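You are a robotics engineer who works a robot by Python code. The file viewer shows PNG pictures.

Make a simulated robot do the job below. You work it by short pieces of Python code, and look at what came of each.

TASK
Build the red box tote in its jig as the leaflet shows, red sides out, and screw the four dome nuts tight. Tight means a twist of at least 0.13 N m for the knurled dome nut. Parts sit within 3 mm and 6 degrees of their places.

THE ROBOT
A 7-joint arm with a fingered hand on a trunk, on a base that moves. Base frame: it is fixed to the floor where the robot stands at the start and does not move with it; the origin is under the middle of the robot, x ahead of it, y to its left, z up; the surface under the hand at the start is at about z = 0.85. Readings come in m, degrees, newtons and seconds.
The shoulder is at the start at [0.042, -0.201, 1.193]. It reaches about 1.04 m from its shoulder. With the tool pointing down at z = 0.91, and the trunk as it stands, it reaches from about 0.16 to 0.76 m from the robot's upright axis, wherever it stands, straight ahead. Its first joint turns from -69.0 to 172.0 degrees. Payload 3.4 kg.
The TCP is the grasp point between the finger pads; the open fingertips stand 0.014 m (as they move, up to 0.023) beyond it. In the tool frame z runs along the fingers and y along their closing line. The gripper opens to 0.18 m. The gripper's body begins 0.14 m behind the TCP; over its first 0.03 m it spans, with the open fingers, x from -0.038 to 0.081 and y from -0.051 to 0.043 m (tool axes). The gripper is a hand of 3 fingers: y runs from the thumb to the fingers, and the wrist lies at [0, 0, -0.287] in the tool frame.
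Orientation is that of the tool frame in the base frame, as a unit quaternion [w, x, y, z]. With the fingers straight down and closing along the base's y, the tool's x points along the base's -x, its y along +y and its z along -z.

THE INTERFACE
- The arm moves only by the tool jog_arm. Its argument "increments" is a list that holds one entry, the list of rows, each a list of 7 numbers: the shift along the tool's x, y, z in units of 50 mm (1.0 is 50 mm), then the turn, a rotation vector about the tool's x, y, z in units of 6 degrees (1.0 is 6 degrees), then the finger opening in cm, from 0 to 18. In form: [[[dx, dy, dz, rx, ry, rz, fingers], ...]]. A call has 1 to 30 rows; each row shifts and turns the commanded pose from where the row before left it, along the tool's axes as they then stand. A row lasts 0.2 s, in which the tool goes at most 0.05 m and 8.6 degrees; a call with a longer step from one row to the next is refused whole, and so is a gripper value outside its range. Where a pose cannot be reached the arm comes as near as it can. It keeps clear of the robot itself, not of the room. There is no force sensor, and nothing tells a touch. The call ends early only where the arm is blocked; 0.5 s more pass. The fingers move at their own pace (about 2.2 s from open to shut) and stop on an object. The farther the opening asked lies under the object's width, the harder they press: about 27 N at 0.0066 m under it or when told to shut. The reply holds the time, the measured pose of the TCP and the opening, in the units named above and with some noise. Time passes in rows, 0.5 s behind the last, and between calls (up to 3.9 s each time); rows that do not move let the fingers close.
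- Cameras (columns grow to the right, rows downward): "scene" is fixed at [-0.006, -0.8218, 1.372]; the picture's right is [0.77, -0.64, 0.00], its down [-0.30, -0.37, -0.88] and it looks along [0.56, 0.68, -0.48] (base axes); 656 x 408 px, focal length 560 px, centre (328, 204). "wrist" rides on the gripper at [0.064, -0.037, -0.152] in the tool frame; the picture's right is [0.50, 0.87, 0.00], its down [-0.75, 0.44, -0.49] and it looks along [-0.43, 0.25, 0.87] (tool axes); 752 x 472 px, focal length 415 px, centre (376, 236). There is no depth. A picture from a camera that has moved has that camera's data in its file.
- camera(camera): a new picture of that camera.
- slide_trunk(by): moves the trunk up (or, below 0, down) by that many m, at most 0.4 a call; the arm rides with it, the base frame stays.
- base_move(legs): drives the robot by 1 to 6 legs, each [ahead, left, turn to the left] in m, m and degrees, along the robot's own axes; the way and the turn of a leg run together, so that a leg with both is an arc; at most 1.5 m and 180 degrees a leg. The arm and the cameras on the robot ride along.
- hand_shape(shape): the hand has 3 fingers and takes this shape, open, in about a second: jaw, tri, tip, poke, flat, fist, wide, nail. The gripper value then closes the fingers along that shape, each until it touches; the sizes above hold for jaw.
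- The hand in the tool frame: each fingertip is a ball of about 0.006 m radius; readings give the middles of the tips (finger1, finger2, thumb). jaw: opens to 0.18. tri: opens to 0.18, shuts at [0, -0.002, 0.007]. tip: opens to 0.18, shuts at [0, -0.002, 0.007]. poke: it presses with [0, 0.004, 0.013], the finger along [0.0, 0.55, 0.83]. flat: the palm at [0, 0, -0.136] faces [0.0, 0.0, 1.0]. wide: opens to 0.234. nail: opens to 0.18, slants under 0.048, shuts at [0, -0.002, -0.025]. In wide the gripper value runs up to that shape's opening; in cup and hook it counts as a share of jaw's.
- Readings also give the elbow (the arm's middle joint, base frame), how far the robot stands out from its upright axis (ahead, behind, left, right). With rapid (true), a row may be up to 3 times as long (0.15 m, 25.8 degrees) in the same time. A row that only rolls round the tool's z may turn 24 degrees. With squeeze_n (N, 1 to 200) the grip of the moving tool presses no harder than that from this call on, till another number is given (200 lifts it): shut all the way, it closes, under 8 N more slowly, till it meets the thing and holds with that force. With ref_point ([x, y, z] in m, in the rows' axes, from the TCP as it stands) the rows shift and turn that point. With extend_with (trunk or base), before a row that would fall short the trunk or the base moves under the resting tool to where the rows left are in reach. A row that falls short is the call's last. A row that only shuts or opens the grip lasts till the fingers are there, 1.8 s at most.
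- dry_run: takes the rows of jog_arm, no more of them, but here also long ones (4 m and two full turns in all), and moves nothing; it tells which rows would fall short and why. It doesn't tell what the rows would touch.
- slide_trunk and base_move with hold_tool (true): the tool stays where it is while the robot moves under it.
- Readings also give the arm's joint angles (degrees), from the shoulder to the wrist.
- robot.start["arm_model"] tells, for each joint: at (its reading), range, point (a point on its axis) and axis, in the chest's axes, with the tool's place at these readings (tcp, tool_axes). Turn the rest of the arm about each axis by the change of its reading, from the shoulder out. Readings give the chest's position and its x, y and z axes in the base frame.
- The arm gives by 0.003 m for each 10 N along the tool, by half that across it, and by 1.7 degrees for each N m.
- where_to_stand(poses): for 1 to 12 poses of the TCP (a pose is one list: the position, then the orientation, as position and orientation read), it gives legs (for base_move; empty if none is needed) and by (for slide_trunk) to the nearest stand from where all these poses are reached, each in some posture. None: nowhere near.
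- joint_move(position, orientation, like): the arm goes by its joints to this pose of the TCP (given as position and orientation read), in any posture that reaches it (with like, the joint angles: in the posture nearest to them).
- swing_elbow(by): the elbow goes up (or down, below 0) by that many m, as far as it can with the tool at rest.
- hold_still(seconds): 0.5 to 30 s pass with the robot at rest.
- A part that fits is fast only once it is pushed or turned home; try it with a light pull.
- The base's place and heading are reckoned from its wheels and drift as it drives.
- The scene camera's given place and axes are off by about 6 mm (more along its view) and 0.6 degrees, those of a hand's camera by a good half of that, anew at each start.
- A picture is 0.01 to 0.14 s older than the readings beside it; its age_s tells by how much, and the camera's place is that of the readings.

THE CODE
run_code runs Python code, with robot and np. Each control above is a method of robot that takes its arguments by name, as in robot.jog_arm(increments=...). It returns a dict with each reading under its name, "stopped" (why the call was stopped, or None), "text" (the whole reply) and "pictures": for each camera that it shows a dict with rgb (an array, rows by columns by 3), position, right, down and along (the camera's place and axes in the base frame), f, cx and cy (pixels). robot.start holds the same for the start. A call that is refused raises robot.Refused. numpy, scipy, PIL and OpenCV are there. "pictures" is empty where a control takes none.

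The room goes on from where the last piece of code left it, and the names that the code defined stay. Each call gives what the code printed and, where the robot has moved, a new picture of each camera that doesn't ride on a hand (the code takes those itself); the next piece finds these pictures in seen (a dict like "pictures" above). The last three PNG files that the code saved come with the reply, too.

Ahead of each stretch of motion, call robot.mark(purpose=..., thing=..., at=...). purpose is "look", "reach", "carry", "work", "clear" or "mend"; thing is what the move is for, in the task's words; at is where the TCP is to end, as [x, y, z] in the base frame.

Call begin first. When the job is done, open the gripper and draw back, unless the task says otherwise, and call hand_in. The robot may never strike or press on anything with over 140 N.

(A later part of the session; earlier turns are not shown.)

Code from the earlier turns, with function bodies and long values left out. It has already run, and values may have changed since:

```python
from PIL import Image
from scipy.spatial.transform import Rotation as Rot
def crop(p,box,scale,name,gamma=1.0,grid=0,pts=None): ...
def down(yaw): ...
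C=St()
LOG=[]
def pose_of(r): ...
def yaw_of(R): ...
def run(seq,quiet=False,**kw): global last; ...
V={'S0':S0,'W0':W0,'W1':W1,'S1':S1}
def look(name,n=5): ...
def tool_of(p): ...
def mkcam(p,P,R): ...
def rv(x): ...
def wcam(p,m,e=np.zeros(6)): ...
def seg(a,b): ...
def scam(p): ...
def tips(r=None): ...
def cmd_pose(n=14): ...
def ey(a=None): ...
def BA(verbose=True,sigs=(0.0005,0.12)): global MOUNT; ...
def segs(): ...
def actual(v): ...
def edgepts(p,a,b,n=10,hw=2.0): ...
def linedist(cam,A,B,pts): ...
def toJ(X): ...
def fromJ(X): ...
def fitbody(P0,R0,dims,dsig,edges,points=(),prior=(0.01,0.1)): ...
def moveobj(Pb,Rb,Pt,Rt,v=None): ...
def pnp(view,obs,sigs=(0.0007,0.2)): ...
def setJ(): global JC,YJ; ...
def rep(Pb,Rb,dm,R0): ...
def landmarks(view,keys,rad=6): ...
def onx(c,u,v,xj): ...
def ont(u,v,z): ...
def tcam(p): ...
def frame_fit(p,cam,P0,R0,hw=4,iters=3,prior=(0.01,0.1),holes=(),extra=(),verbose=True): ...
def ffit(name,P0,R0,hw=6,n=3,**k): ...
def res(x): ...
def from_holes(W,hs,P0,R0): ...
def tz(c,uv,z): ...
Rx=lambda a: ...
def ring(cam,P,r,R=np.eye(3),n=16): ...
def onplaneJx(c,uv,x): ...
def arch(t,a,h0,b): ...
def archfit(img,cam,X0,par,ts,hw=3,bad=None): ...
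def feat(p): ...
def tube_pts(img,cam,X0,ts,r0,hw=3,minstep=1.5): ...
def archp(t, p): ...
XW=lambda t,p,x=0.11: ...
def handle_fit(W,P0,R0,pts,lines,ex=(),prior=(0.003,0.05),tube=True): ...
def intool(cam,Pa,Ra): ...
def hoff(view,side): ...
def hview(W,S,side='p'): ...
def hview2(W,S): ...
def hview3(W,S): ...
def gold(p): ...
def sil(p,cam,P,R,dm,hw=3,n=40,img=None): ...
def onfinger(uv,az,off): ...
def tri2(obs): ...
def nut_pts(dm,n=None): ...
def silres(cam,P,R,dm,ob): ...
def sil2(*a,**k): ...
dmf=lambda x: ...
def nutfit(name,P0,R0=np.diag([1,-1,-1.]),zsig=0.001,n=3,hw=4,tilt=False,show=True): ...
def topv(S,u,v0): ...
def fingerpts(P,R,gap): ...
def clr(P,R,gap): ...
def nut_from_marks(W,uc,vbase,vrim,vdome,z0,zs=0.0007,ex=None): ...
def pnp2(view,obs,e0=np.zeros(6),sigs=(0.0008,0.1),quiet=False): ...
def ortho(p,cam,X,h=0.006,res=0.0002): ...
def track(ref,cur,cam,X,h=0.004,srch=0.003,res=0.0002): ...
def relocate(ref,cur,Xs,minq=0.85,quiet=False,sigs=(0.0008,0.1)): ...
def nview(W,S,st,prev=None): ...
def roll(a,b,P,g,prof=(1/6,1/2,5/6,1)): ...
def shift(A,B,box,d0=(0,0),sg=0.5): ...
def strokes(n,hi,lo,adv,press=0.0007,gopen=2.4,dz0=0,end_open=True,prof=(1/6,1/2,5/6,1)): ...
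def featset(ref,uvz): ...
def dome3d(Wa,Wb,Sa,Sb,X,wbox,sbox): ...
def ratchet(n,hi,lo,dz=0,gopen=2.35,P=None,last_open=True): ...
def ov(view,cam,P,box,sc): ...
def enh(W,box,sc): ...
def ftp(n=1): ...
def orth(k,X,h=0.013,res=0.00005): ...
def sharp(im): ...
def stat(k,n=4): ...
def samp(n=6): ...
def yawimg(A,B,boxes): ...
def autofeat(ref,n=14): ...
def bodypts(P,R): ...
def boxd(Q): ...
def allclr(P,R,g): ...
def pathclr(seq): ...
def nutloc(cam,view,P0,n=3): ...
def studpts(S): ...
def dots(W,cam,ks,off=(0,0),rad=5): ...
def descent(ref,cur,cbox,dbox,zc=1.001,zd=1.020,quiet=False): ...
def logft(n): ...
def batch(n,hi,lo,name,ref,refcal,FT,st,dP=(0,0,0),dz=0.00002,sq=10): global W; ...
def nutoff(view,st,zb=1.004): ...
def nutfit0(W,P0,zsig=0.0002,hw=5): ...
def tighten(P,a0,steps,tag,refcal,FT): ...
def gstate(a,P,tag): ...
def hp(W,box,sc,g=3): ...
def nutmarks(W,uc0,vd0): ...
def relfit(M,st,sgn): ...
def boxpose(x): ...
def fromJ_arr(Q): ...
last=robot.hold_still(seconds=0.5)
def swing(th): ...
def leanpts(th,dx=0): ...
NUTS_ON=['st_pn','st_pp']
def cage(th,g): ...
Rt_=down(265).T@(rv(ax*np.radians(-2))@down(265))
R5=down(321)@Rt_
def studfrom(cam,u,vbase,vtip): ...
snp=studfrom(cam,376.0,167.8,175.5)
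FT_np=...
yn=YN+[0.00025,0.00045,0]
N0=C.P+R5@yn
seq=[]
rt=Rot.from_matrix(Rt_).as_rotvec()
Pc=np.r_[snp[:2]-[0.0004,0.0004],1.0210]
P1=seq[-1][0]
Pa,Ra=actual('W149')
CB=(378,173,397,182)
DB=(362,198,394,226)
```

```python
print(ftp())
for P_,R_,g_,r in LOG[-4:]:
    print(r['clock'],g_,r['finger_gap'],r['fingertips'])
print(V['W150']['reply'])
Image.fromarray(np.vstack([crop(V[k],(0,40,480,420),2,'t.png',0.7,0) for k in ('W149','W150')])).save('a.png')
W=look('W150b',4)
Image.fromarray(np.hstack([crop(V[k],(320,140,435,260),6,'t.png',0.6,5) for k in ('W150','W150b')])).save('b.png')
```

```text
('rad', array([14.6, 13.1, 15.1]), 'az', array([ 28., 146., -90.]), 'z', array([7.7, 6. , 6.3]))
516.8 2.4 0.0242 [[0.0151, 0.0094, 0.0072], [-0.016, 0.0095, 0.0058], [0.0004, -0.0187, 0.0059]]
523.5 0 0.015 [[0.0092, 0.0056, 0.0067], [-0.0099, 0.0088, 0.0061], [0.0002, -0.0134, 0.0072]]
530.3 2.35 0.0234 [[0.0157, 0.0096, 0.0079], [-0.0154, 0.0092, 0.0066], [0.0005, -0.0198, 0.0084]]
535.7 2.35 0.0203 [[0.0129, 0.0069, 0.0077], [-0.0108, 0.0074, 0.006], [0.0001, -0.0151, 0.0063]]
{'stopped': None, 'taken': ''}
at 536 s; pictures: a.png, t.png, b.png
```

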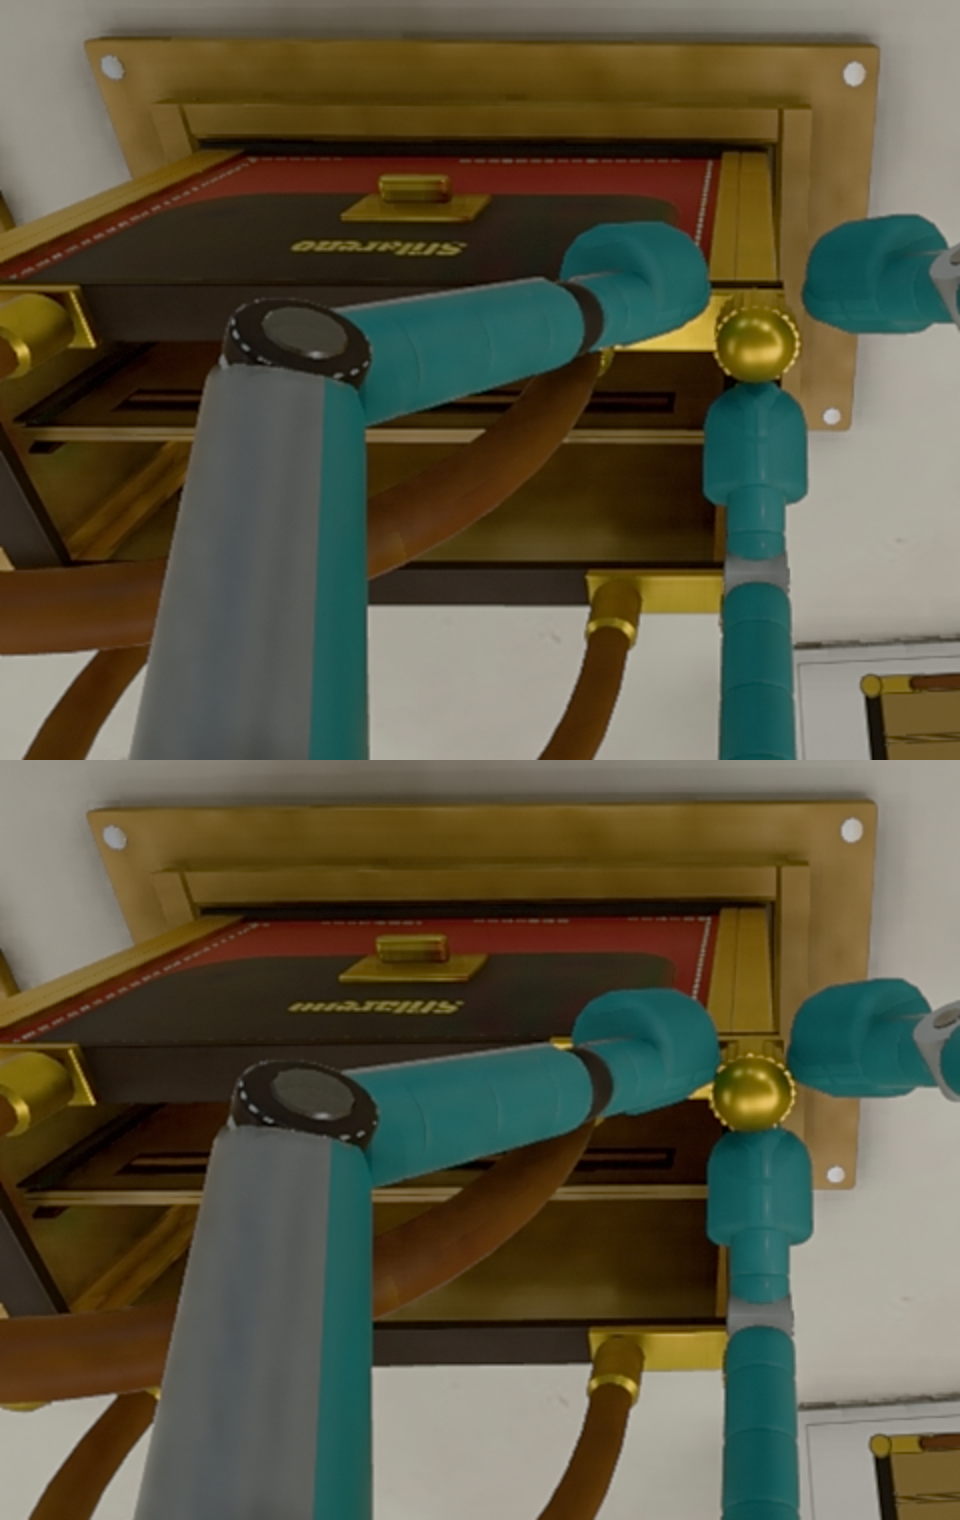

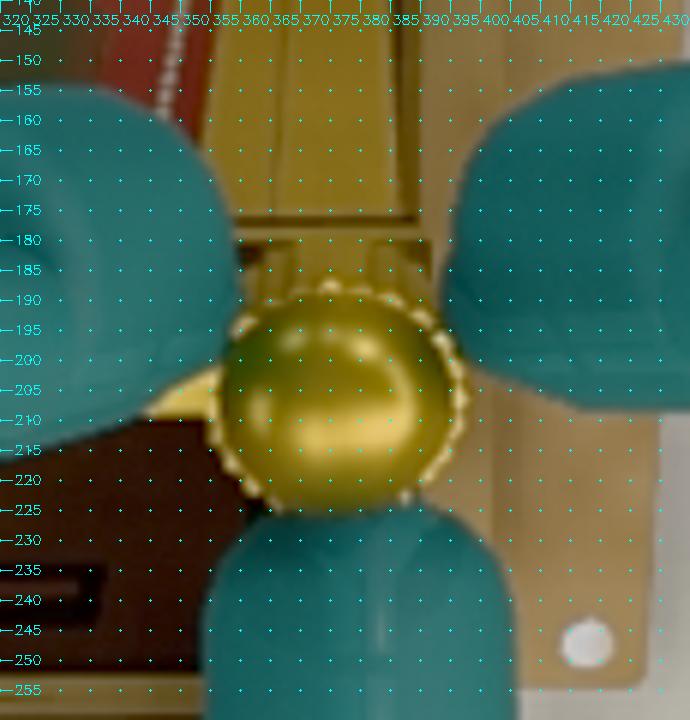

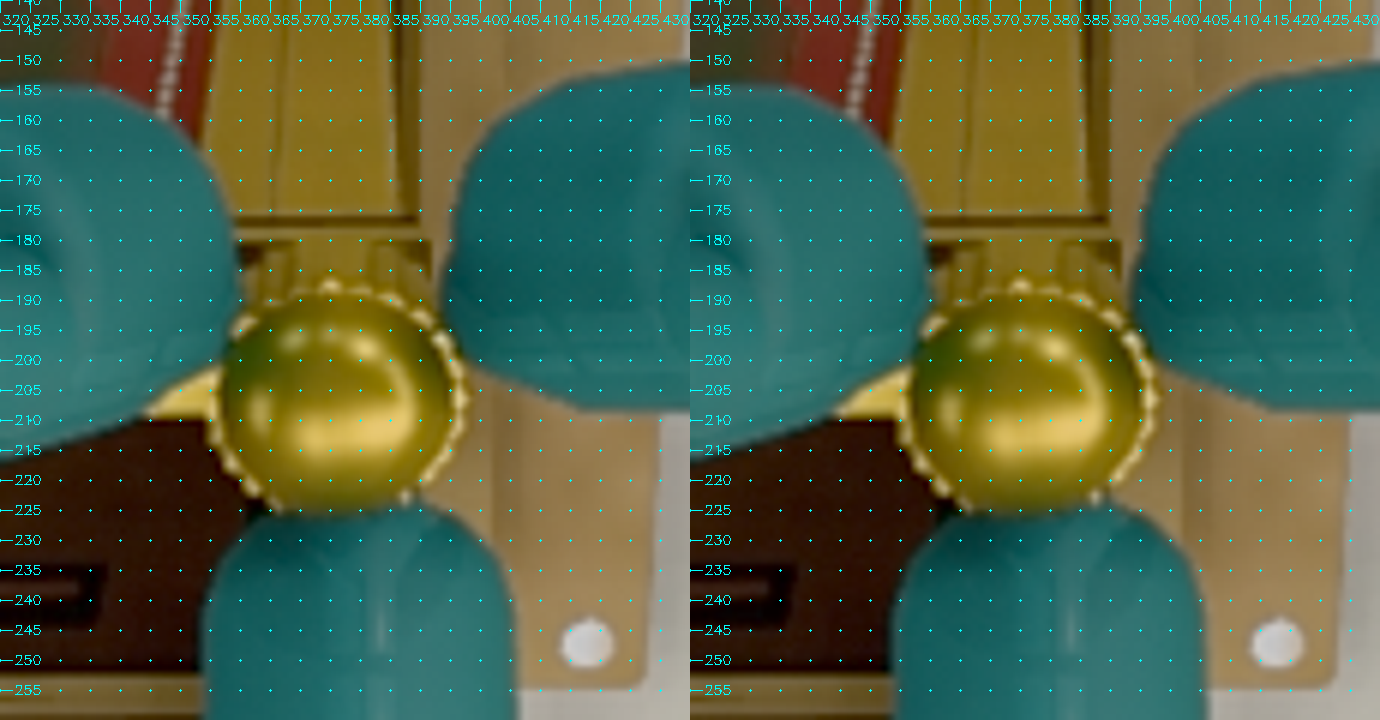

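```python
def batch(n,hi,lo,name,ref,refcal,FT,st,dP=(0,0,0),dz=0.00002,sq=10,gopen=2.55):
    global W
    P=C.P+np.array(dP)
    seq=ratchet(n,hi,lo,dz,gopen=gopen,P=P)
    n0=len(LOG)
    if np.linalg.norm(dP)>0.0006: seq=[(P,C.R,C.g)]+seq
    run(seq,squeeze_n=sq)
    W=look(name,4); relocate(refcal,name,FT,sigs=(0.0015,0.25),quiet=True); Pa,Ra=actual(name); print('tcp-stud',(Pa-st)*1000,'actual-cmd',(Pa-C.P)*1000)
    r=descent(ref,name,CB,DB); logft(len(LOG)-n0); print(ftp())
    Image.fromarray(np.hstack([crop(V[k],(340,160,415,240),9,'t.png',0.6,5) for k in (ref,name)])).save('a.png')
    return r
r=batch(8,321,258,'W151','W149','W146',FT_np,snp,dP=(-0.0003,-0.0003,0),dz=0.00005,sq=8)
```

```text
t 542.4 P [0.4499 0.0657 1.0189] err mm [ 1.9  0.8 -1.7] rot err [-0.09 -0.07  0.21] yaw -99.9 gap 0.017 q [84.5, 43.8, -83.4, 111.5, -93.6, 94.0, -103.0] stopped None
t 549.0 P [0.449  0.0666 1.0181] err mm [ 1.   1.7 -2.4] rot err [ 0.11 -0.04  0.02] yaw -40.2 gap 0.0242 q [85.3, 44.0, -84.4, 111.5, -92.9, 93.2, -162.7] stopped None
t 555.6 P [0.4485 0.0672 1.0175] err mm [ 0.5  2.3 -2.8] rot err [-0.07  0.09  0.13] yaw -100.0 gap 0.0168 q [84.2, 43.9, -83.1, 111.5, -93.5, 94.1, -103.1] stopped None
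t 557.5 P [0.4487 0.0667 1.0177] err mm [ 0.7  1.8 -2.6] rot err [-0.01 -0.36  0.27] yaw -40.0 gap 0.0268 q [84.9, 44.0, -84.3, 111.6, -93.6, 93.2, -162.8] stopped None
tcp-stud [-0.1507  0.0361  6.5086] actual-cmd [ 0.5493  0.7361 -3.0114]
descent 2.05 mm side res [-0.62  0.01] box shift [-0.1  0.3  0. ] q 0.95 0.97
542.4 gap 0.017 rad [11.9 12.5 14.3] az [ 25. 142. -92.] z [6.5 7.1 5.8]
555.6 gap 0.0168 rad [12.5 13.7 14.1] az [ 24. 136. -92.] z [6.8 6.3 6.8]
('rad', array([18.8, 18.7, 19.1]), 'az', array([ 31., 147., -92.]), 'z', array([7.3, 6.9, 7.1]))
at 557 s; pictures: scene, t.png, a.png
```

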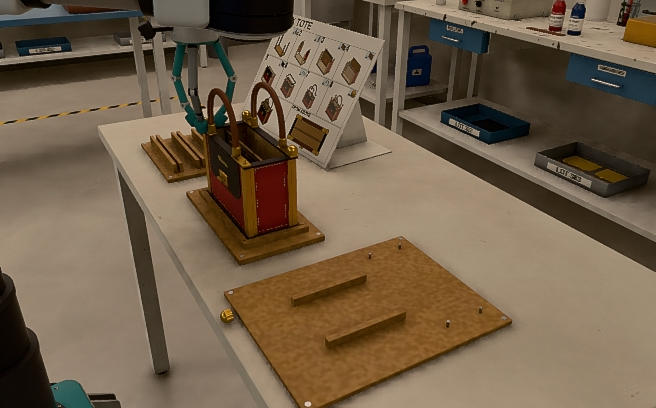

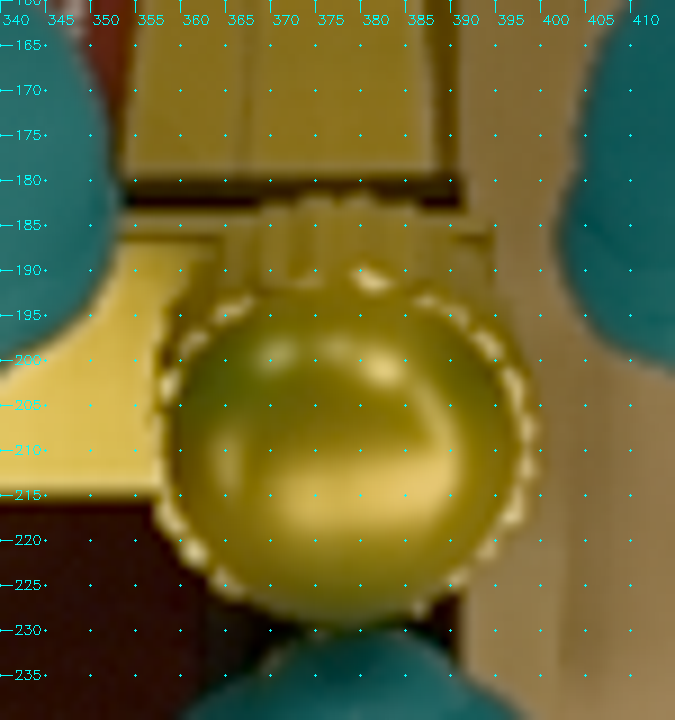

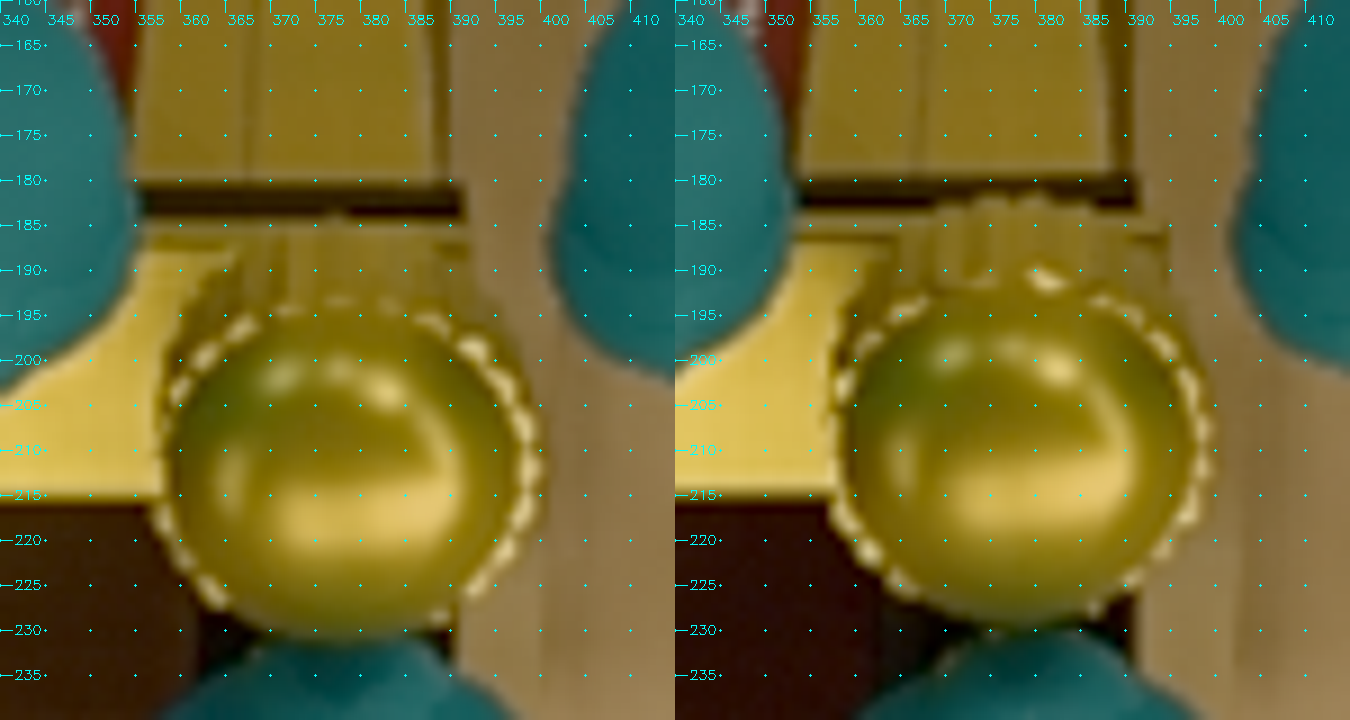

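```python
r=batch(7,321,258,'W152','W149','W146',FT_np,snp,dP=(0,0,0),dz=0.00005,sq=8,gopen=2.5)
```

```text
t 564.1 P [0.4507 0.0658 1.0195] err mm [ 2.7  0.9 -0.7] rot err [0.   0.   0.29] yaw -99.8 gap 0.0181 q [85.4, 44.0, -84.1, 111.4, -92.8, 93.6, -103.2] stopped None
t 570.8 P [0.4497 0.0662 1.0184] err mm [ 1.7  1.3 -1.7] rot err [ 0.14 -0.29  0.02] yaw -40.2 gap 0.0263 q [85.1, 44.2, -84.4, 111.7, -93.4, 93.0, -162.7] stopped None
t 576.2 P [0.4496 0.0663 1.0184] err mm [ 1.6  1.4 -1.6] rot err [ 0.22 -0.08  0.02] yaw -40.2 gap 0.0245 q [85.6, 44.2, -84.4, 111.6, -92.7, 93.2, -162.8] stopped None
tcp-stud [-0.3483 -0.376   6.3863] actual-cmd [ 0.3517  0.324  -2.7837]
descent 2.76 mm side res [-0.65  0.02] box shift [ 0.  -0.1  0. ] q 0.94 0.98
564.1 gap 0.0181 rad [12.1 12.1 14.6] az [ 20. 139. -89.] z [5.7 6.2 5.6]
('rad', array([18.5, 18.6, 18.5]), 'az', array([ 30., 149., -90.]), 'z', array([7.8, 7.5, 6.9]))
at 576 s; pictures: scene, t.png, a.png
```

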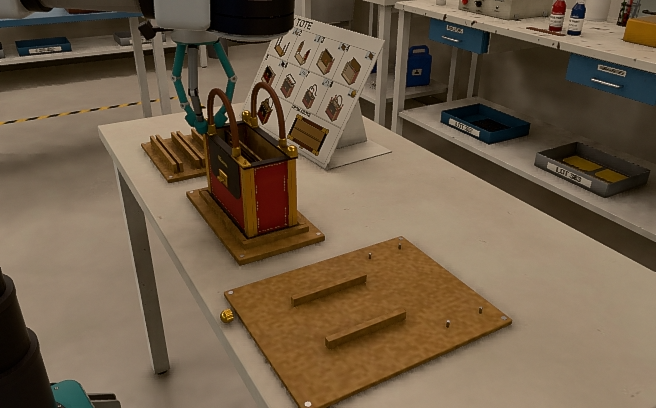

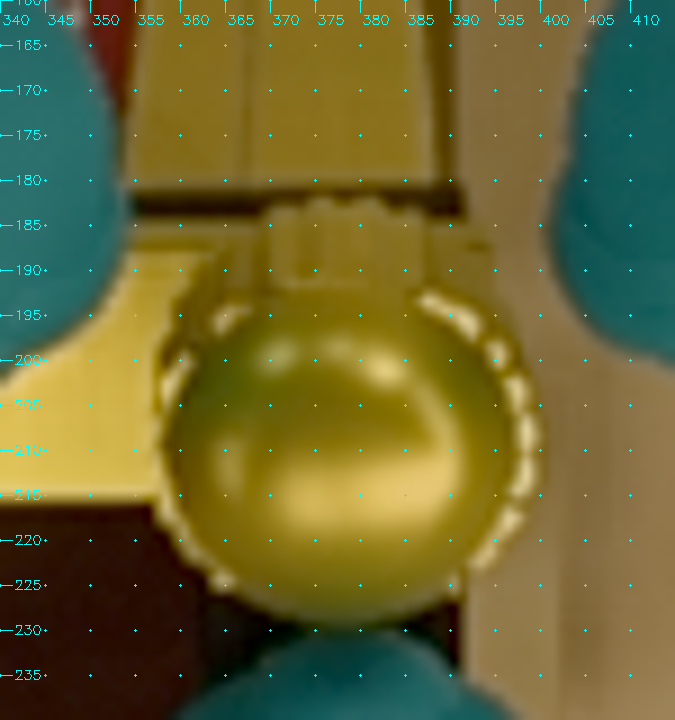

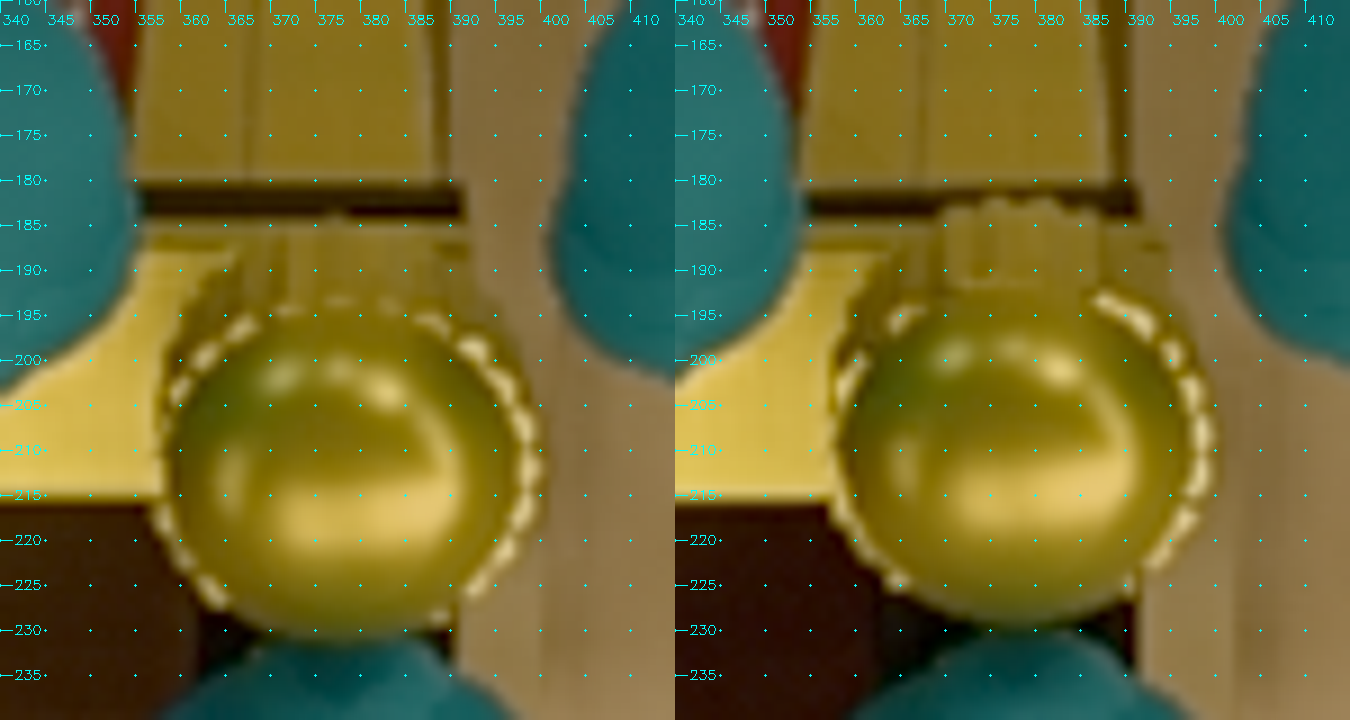

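```python
r=batch(4,321,262,'W153','W149','W146',FT_np,snp,dP=(0,0,0),dz=0.00005,sq=9,gopen=2.5)
```

```text
t 582.8 P [0.4513 0.0653 1.0184] err mm [ 3.3  0.4 -1.4] rot err [ 0.16 -0.01  0.07] yaw -96.2 gap 0.0161 q [85.0, 44.0, -83.7, 111.5, -93.2, 93.7, -106.8] stopped None
t 587.1 P [0.4491 0.0654 1.0187] err mm [ 1.1  0.5 -1.1] rot err [0.04 0.11 0.19] yaw -40.0 gap 0.0257 q [84.6, 44.1, -83.9, 111.5, -93.5, 93.5, -163.0] stopped None
tcp-stud [-0.3861 -0.5853  6.0847] actual-cmd [ 0.3139  0.1147 -2.8853]
descent 3.29 mm side res [-0.51  0.01] box shift [ 0.6 -0.2  0. ] q 0.91 0.99
582.8 gap 0.0161 rad [11.4 12.2 13.6] az [ 20. 138. -91.] z [7.  7.8 6.2]
('rad', array([19.1, 19.4, 19.2]), 'az', array([ 26., 150., -89.]), 'z', array([7.7, 6.7, 6.3]))
at 587 s; pictures: scene, t.png, a.png
```

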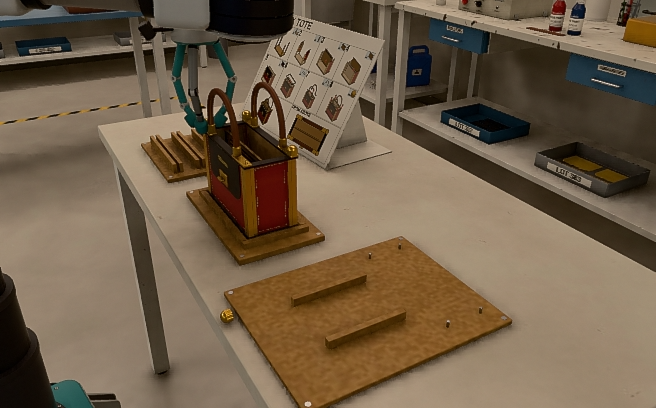

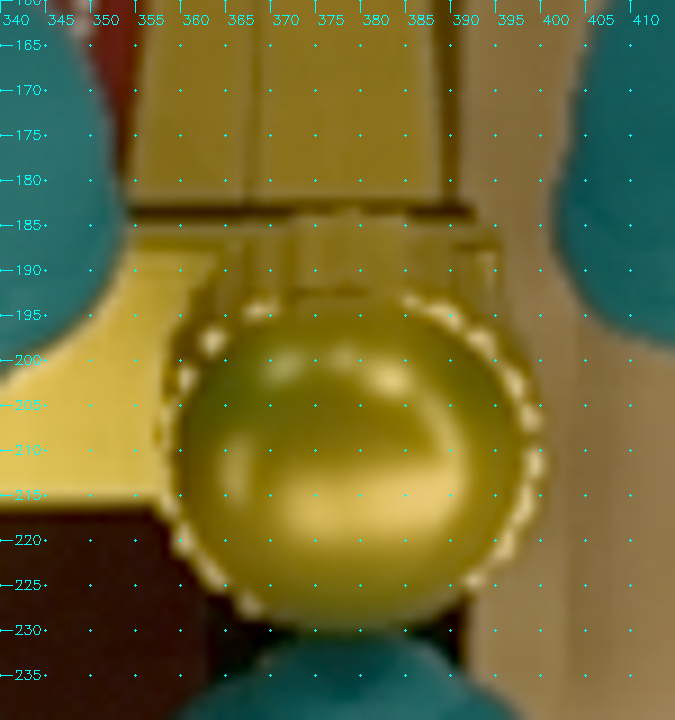

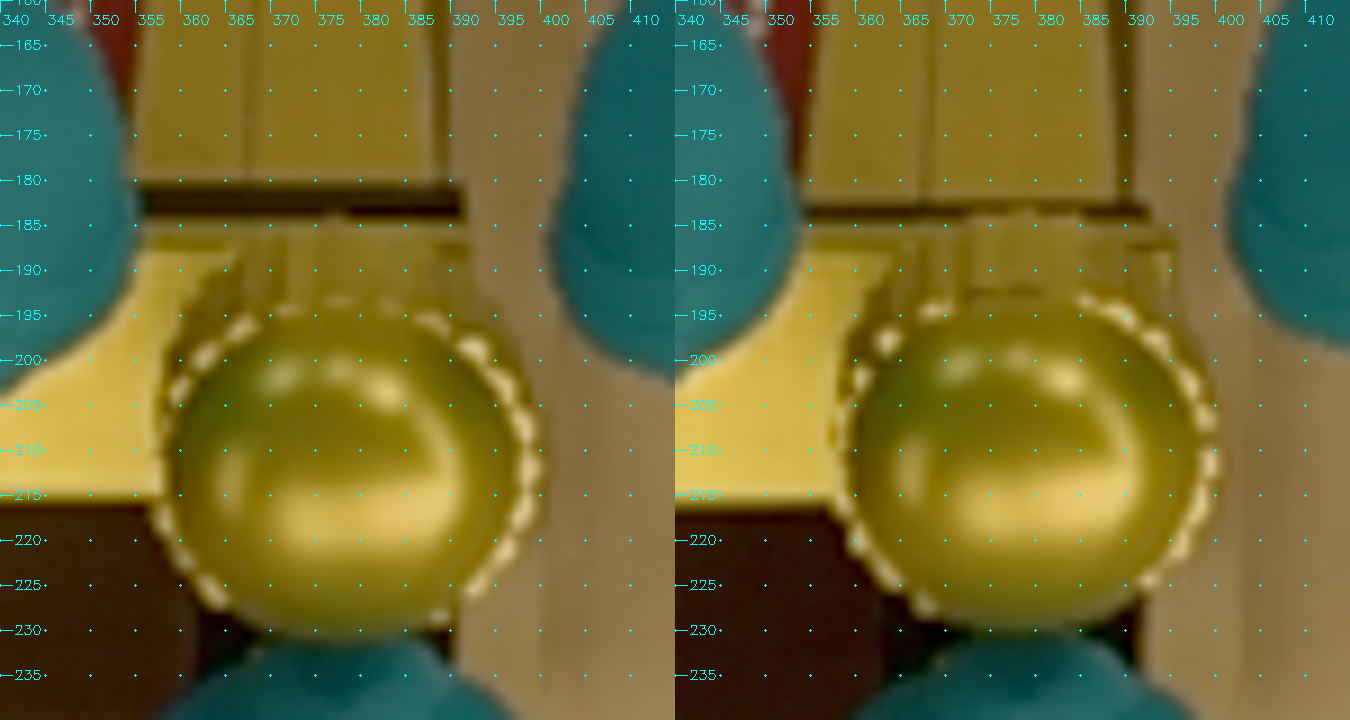

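```python
def turn_to(a0,a1,P,first=False,sq=15):
    seq=[(P,down(a0),0)] if first else []
    n=max(2,int(np.ceil(abs(a0-a1)/13)))
    for k in range(1,n+1):
        f=k/n; f=0.5*f+0.5*(0.5-0.5*np.cos(np.pi*f)); seq.append((P,down(a0+(a1-a0)*f),0))
    return seq
def back_to(a1,a0,P,g=2.7):
    seq=[(P,down(a1),g)]
    for f in (0.2,0.55,0.86,1.0): seq.append((P,down(a1+(a0-a1)*f),g))
    return seq
P=C.P.copy()
run(turn_to(320,292,P,True),quiet=True,squeeze_n=14); Rc,gaps,lag=gstate(292,P,'G3a')
if lag<0.42 and gaps.max()<142:
    run(turn_to(292,266,P),quiet=True,squeeze_n=14); Rc,gaps,lag=gstate(266,P,'G3b')
```

```text
psi 292 lag 0.18 0.11 err [ 0.8  1.2 -1.7] R 11.7 centre [-1.1 -0.1] gaps [112. 140. 108.] side [-0.7 -2.1  0.1] z [7.1 5.8 6.4] j7+psi 156.8
psi 266 lag 0.27 0.3 err [ 1.3  0.8 -1.6] R 11.5 centre [-0.8 -0.3] gaps [106. 142. 112.] side [-0.7 -2.9  0.1] z [7.1 5.9 6.4] j7+psi 156.6
at 590 s; pictures: scene
```

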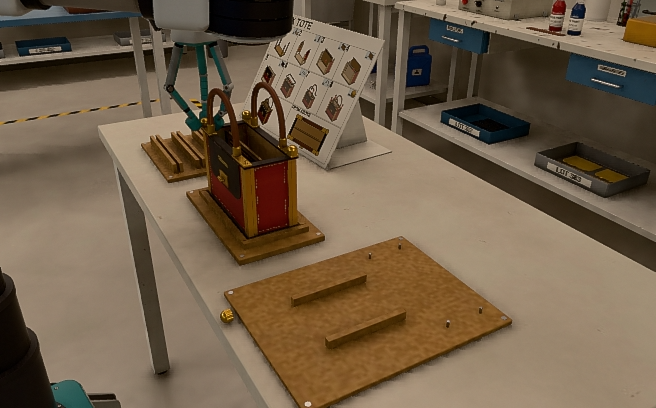

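```python
Image.fromarray(np.hstack([crop(V[k],(340,160,415,240),9,'t.png',0.6,5) for k in ('G3a','G3b')])).save('a.png')
print([k for k in V.keys()][-45:])
```

```text
['Y1', 'Y2', 'Y3', 'Y4', 'Y5', 'S130', 'W130', 'S131', 'W131', 'S132', 'W132', 'W133', 'S133', 'S134', 'W135', 'S135', 'Z0', 'Z0b', 'Z1', 'Z2', 'Z3', 'Z4', 'S140', 'W140', 'S141', 'W141', 'W142', 'S142', 'W143', 'S143', 'W144', 'S144', 'W145', 'W146', 'S146', 'W147', 'W148', 'W149', 'W150', 'W150b', 'W151', 'W152', 'W153', 'G3a', 'G3b']
at 590 s; pictures: t.png, a.png
```

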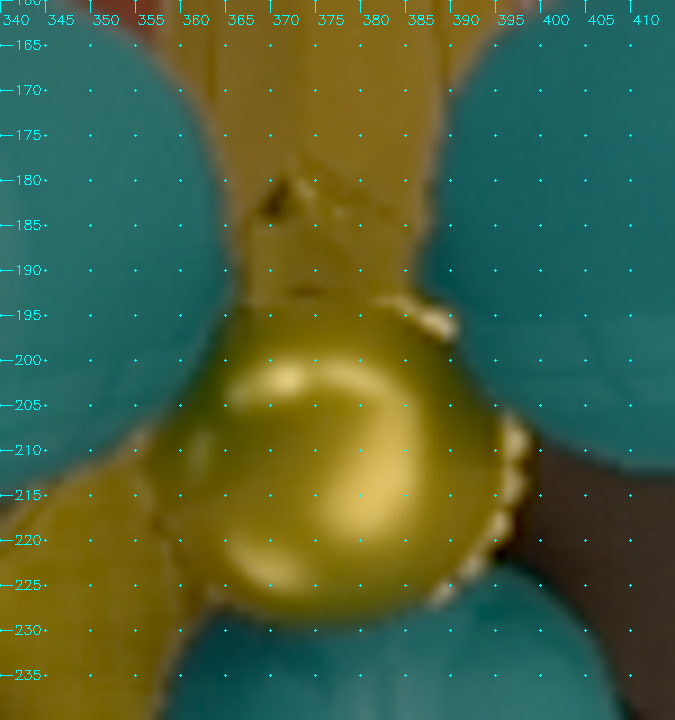

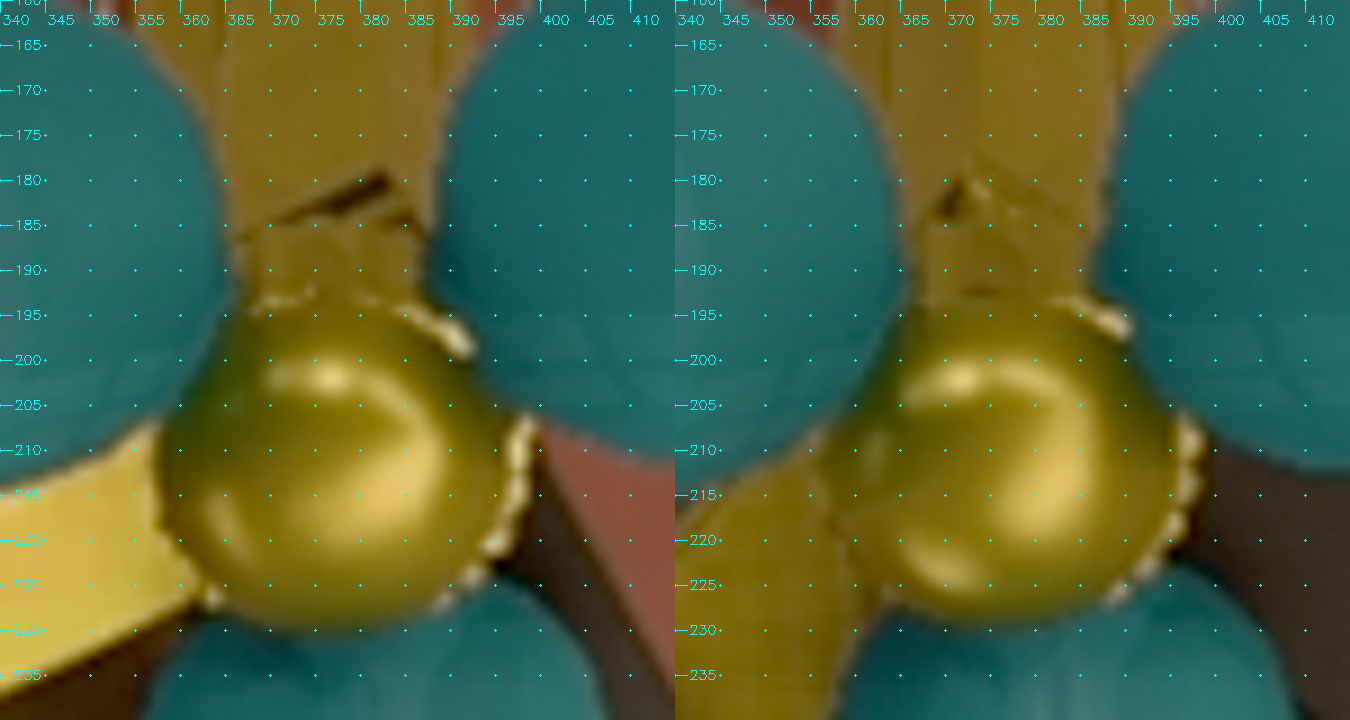

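```python
def gs_old(tag):
    r=V[tag]['read']; P,R=V[tag]['cmd']; a=yaw_of(R)
    ft=np.array(r['fingertips'])*1000
    A=np.c_[2*ft[:,:2],np.ones(3)]; s=np.linalg.solve(A,(ft[:,:2]**2).sum(1)); Rc=np.sqrt(s[2]+s[0]**2+s[1]**2)
    lag=(yaw_of(pose_of(r)[1])-a+180)%360-180; lag2=(yaw_of(tool_of(V[tag])[1])-a+180)%360-180
    az=np.degrees(np.arctan2(ft[:,1]-s[1],ft[:,0]-s[0]))%360
    gaps=np.array([(az[1]-az[0])%360,(az[2]-az[1])%360,(az[0]-az[2])%360])
    latl=[ft[i,:2]@[-np.sin(np.radians(z)),np.cos(np.radians(z))] for i,z in enumerate((30,150,-90))]
    print(tag,'psi',round(a,1),'lag',round(lag,2),round(lag2,2),'err',((np.array(r['position'])-P)*1000).round(1),'R',round(Rc,1),'centre',s[:2].round(1),'gaps',gaps.round(0),'side',np.round(latl,1),'j7+psi',round((r['joint angles'][6]+a)%360,1))
for t in ['Y1','Y2','Y3','Y4','Y5','Z0','Z0b','Z1','Z2','Z3','Z4','G3a','G3b']: gs_old(t)
Image.fromarray(np.hstack([crop(V[k],(330,155,425,245),4,'t.png',0.6,10) for k in ('Z0b','Z1','Z3','Z4')])).save('a.png')
```

```text
Y1 psi -179.0 lag -0.2 -0.17 err [ 1.5  1.5 -0.1] R 12.0 centre [-0.1 -0.4] gaps [114. 127. 119.] side [-0.6 -1.1 -0.1] j7+psi 145.2
Y2 psi 177.0 lag 0.14 0.19 err [ 1.8  1.3 -0.2] R 12.4 centre [-0.9  0. ] gaps [114. 134. 112.] side [-0.6 -1.9 -0.1] j7+psi 144.9
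Y3 psi 173.0 lag 0.46 0.33 err [0.7 4.6 0.1] R 10.7 centre [-2.6 -2. ] gaps [106. 150. 105.] side [-0.8 -0.  -0.1] j7+psi 144.5
Y4 psi 169.0 lag 0.1 0.18 err [ 0.4  4.1 -0.1] R 11.1 centre [-0.7 -1.3] gaps [116. 135. 108.] side [-2.5 -0.8 -0.1] j7+psi 144.7
Y5 psi 165.0 lag 0.52 0.21 err [2.3 6.1 0.8] R 13.0 centre [-8.9  2. ] gaps [246.  56.  58.] side [ 2.8 14.9  0.5] j7+psi 144.2
Z0 psi -179.0 lag 0.26 0.24 err [ 0.1  1.6 -0.9] R 9.4 centre [ 2.2 -0.3] gaps [136.  73. 150.] side [1.5 4.5 0.1] j7+psi 144.9
Z0b psi -179.0 lag 0.26 0.24 err [ 0.1  1.6 -0.9] R 9.4 centre [ 2.2 -0.3] gaps [136.  73. 150.] side [1.5 4.5 0.1] j7+psi 144.9
Z1 psi 175.0 lag 0.41 0.38 err [ 0.8  0.7 -1.5] R 9.3 centre [ 2.5 -0.5] gaps [141.  80. 139.] side [-1.   3.1  0.1] j7+psi 144.8
Z2 psi 169.0 lag 0.44 0.48 err [ 2.3  1.1 -0.4] R 8.4 centre [ 2.5 -0.2] gaps [146.  78. 136.] side [-1.3  2.7  0.3] j7+psi 144.6
Z3 psi 163.0 lag 0.56 0.67 err [ 2.3  1.5 -0.2] R 9.0 centre [3.  0.3] gaps [150.  76. 134.] side [-1.8  2.2  0.3] j7+psi 144.4
Z4 psi 157.0 lag 0.04 -0.23 err [ 2.8 -0.1  0.1] R 20.9 centre [-6.6 -7.5] gaps [158. 105.  96.] side [10.6 10.8 -0.3] j7+psi 144.6
G3a psi -68.0 lag 0.18 0.11 err [ 0.8  1.2 -1.7] R 11.7 centre [-1.1 -0.1] gaps [112. 140. 108.] side [-0.7 -2.1  0.1] j7+psi 156.8
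G3b psi -94.0 lag 0.27 0.3 err [ 1.3  0.8 -1.6] R 11.5 centre [-0.8 -0.3] gaps [106. 142. 112.] side [-0.7 -2.9  0.1] j7+psi 156.6
at 590 s; pictures: t.png, a.png
```

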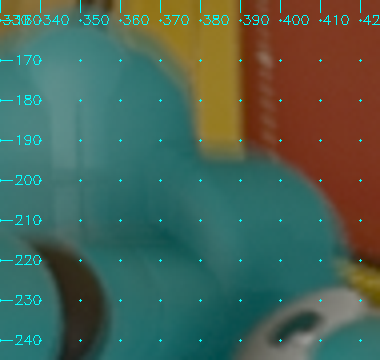

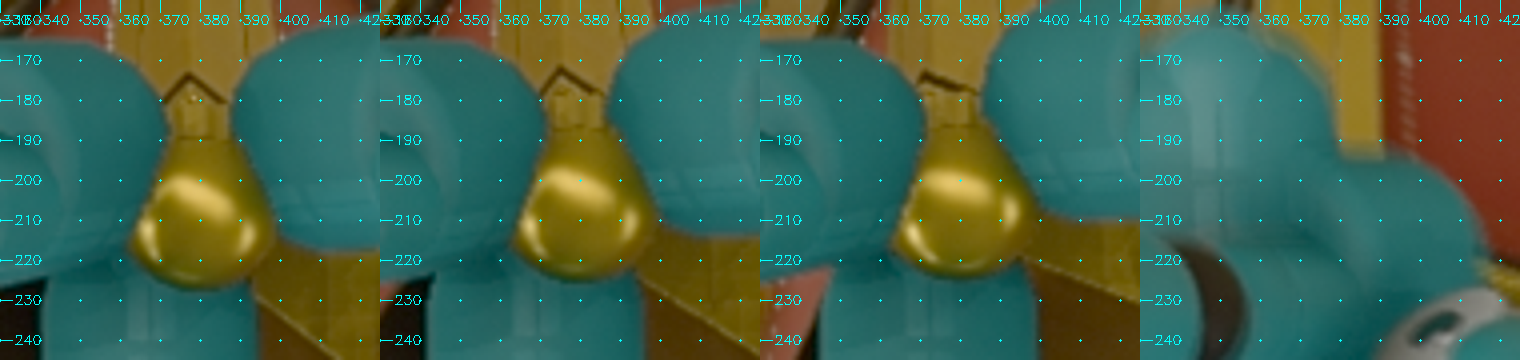

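```python
P=C.P+np.array([0.001,-0.0001,-0.0003])
seq=back_to(266,312,C.P.copy(),2.8); seq=[seq[0]]+[(P,s[1],s[2]) for s in seq[1:]]
run(seq+turn_to(312,296,P,True),quiet=True,squeeze_n=17); Rc,gaps,lag=gstate(296,P,'G3c')
if lag<0.45 and gaps.max()<145:
    run(turn_to(296,282,P),quiet=True,squeeze_n=17); Rc,gaps,lag=gstate(282,P,'G3d')
    if lag<0.45 and gaps.max()<145:
        run(turn_to(282,268,P),quiet=True,squeeze_n=17); Rc,gaps,lag=gstate(268,P,'G3e')
Image.fromarray(np.hstack([crop(V[k],(340,160,415,240),6,'t.png',0.6,5) for k in ('G3c','G3d','G3e') if k in V])).save('a.png')
```

```text
psi 296 lag 0.15 0.16 err [ 1.3 -0.4 -1.1] R 11.9 centre [ 3.  -0.7] gaps [140.  89. 131.] side [-3.2  2.1 -0.2] z [5.9 7.3 5.2] j7+psi 156.7
psi 282 lag 0.34 0.33 err [ 1.1 -0.7 -1.3] R 11.7 centre [ 3.4 -0.2] gaps [136. 111. 113.] side [-6.2 -2.7  0.5] z [6.3 7.1 6.2] j7+psi 156.6
psi 268 lag 0.38 0.23 err [ 2.8 -1.4 -1.4] R 18.0 centre [11.8 -1.7] gaps [ 19.  68. 273.] side [ 9.5 -1.6 -0.4] z [2.  6.8 5.7] j7+psi 156.7
at 597 s; pictures: scene, t.png, a.png
```

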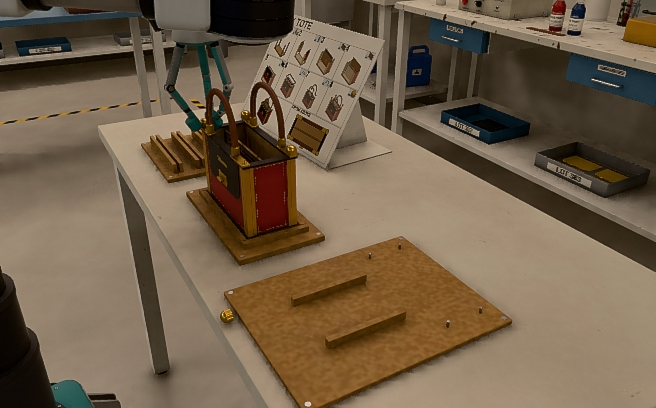

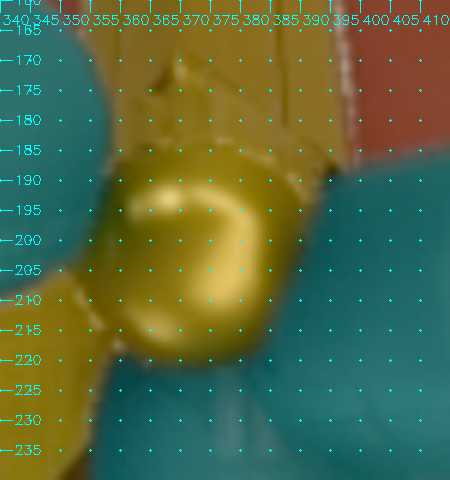

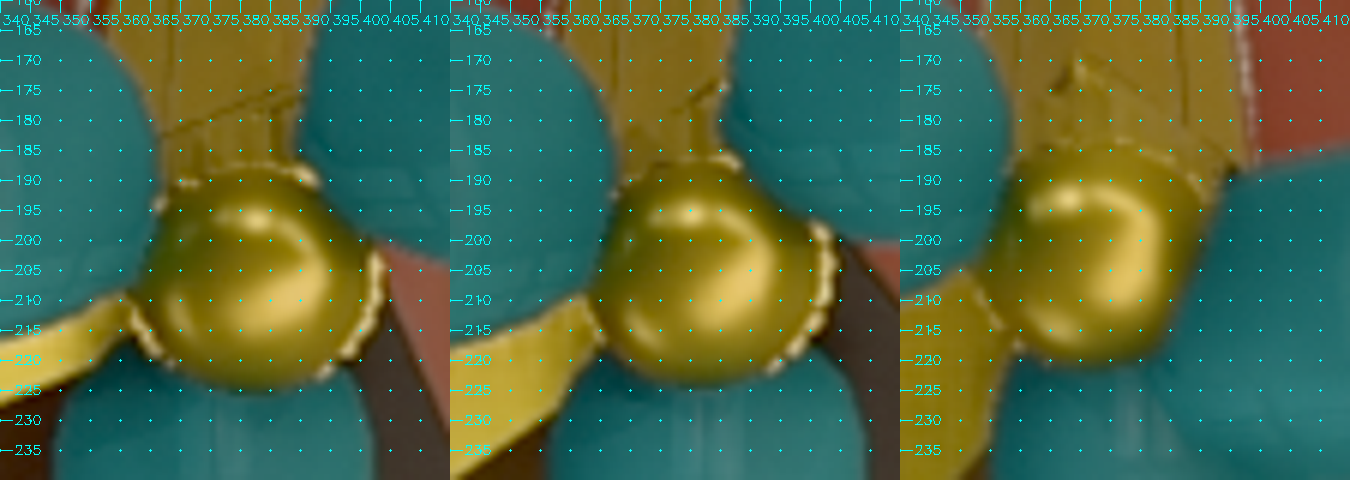

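```python
P=C.P+np.array([-0.0008,0.0008,0])
seq=[(C.P.copy(),down(268),3.2)]+[(P,down(268+(320.7-268)*f),3.2-0.5*f) for f in (0.2,0.55,0.86,1.0)]
run(seq,squeeze_n=17)
W=look('W154',4); relocate('W146','W154',FT_np,sigs=(0.0015,0.25),quiet=True); Pa,Ra=actual('W154'); print('tcp-stud',(Pa-snp)*1000,'actual-cmd',(Pa-C.P)*1000)
descent('W149','W154',CB,DB); print(ftp())
Image.fromarray(np.hstack([crop(V[k],(340,160,415,240),9,'t.png',0.6,5) for k in ('W153','W154')])).save('a.png')
Image.fromarray(np.vstack([crop(V[k],(0,40,480,420),1.5,'t.png',0.7,0) for k in ('W153','W154')])).save('b.png')
```

```text
t 599.6 P [0.4496 0.0653 1.0187] err mm [ 1.4 -0.3 -0.8] rot err [-0.04 -0.11 -0.07] yaw -39.4 gap 0.028 q [85.4, 44.1, -84.8, 111.5, -93.1, 92.9, -163.7] stopped None
tcp-stud [ 0.3475 -0.164   6.2124] actual-cmd [ 0.8475 -0.164  -2.4576]
descent 3.30 mm side res [-0.26  0.01] box shift [-0.1  0.8  0. ] q 0.88 0.99
('rad', array([20.9, 20.7, 21.5]), 'az', array([ 29., 151., -88.]), 'z', array([6.8, 6.9, 7.7]))
at 600 s; pictures: scene, a.png, t.png, b.png
```

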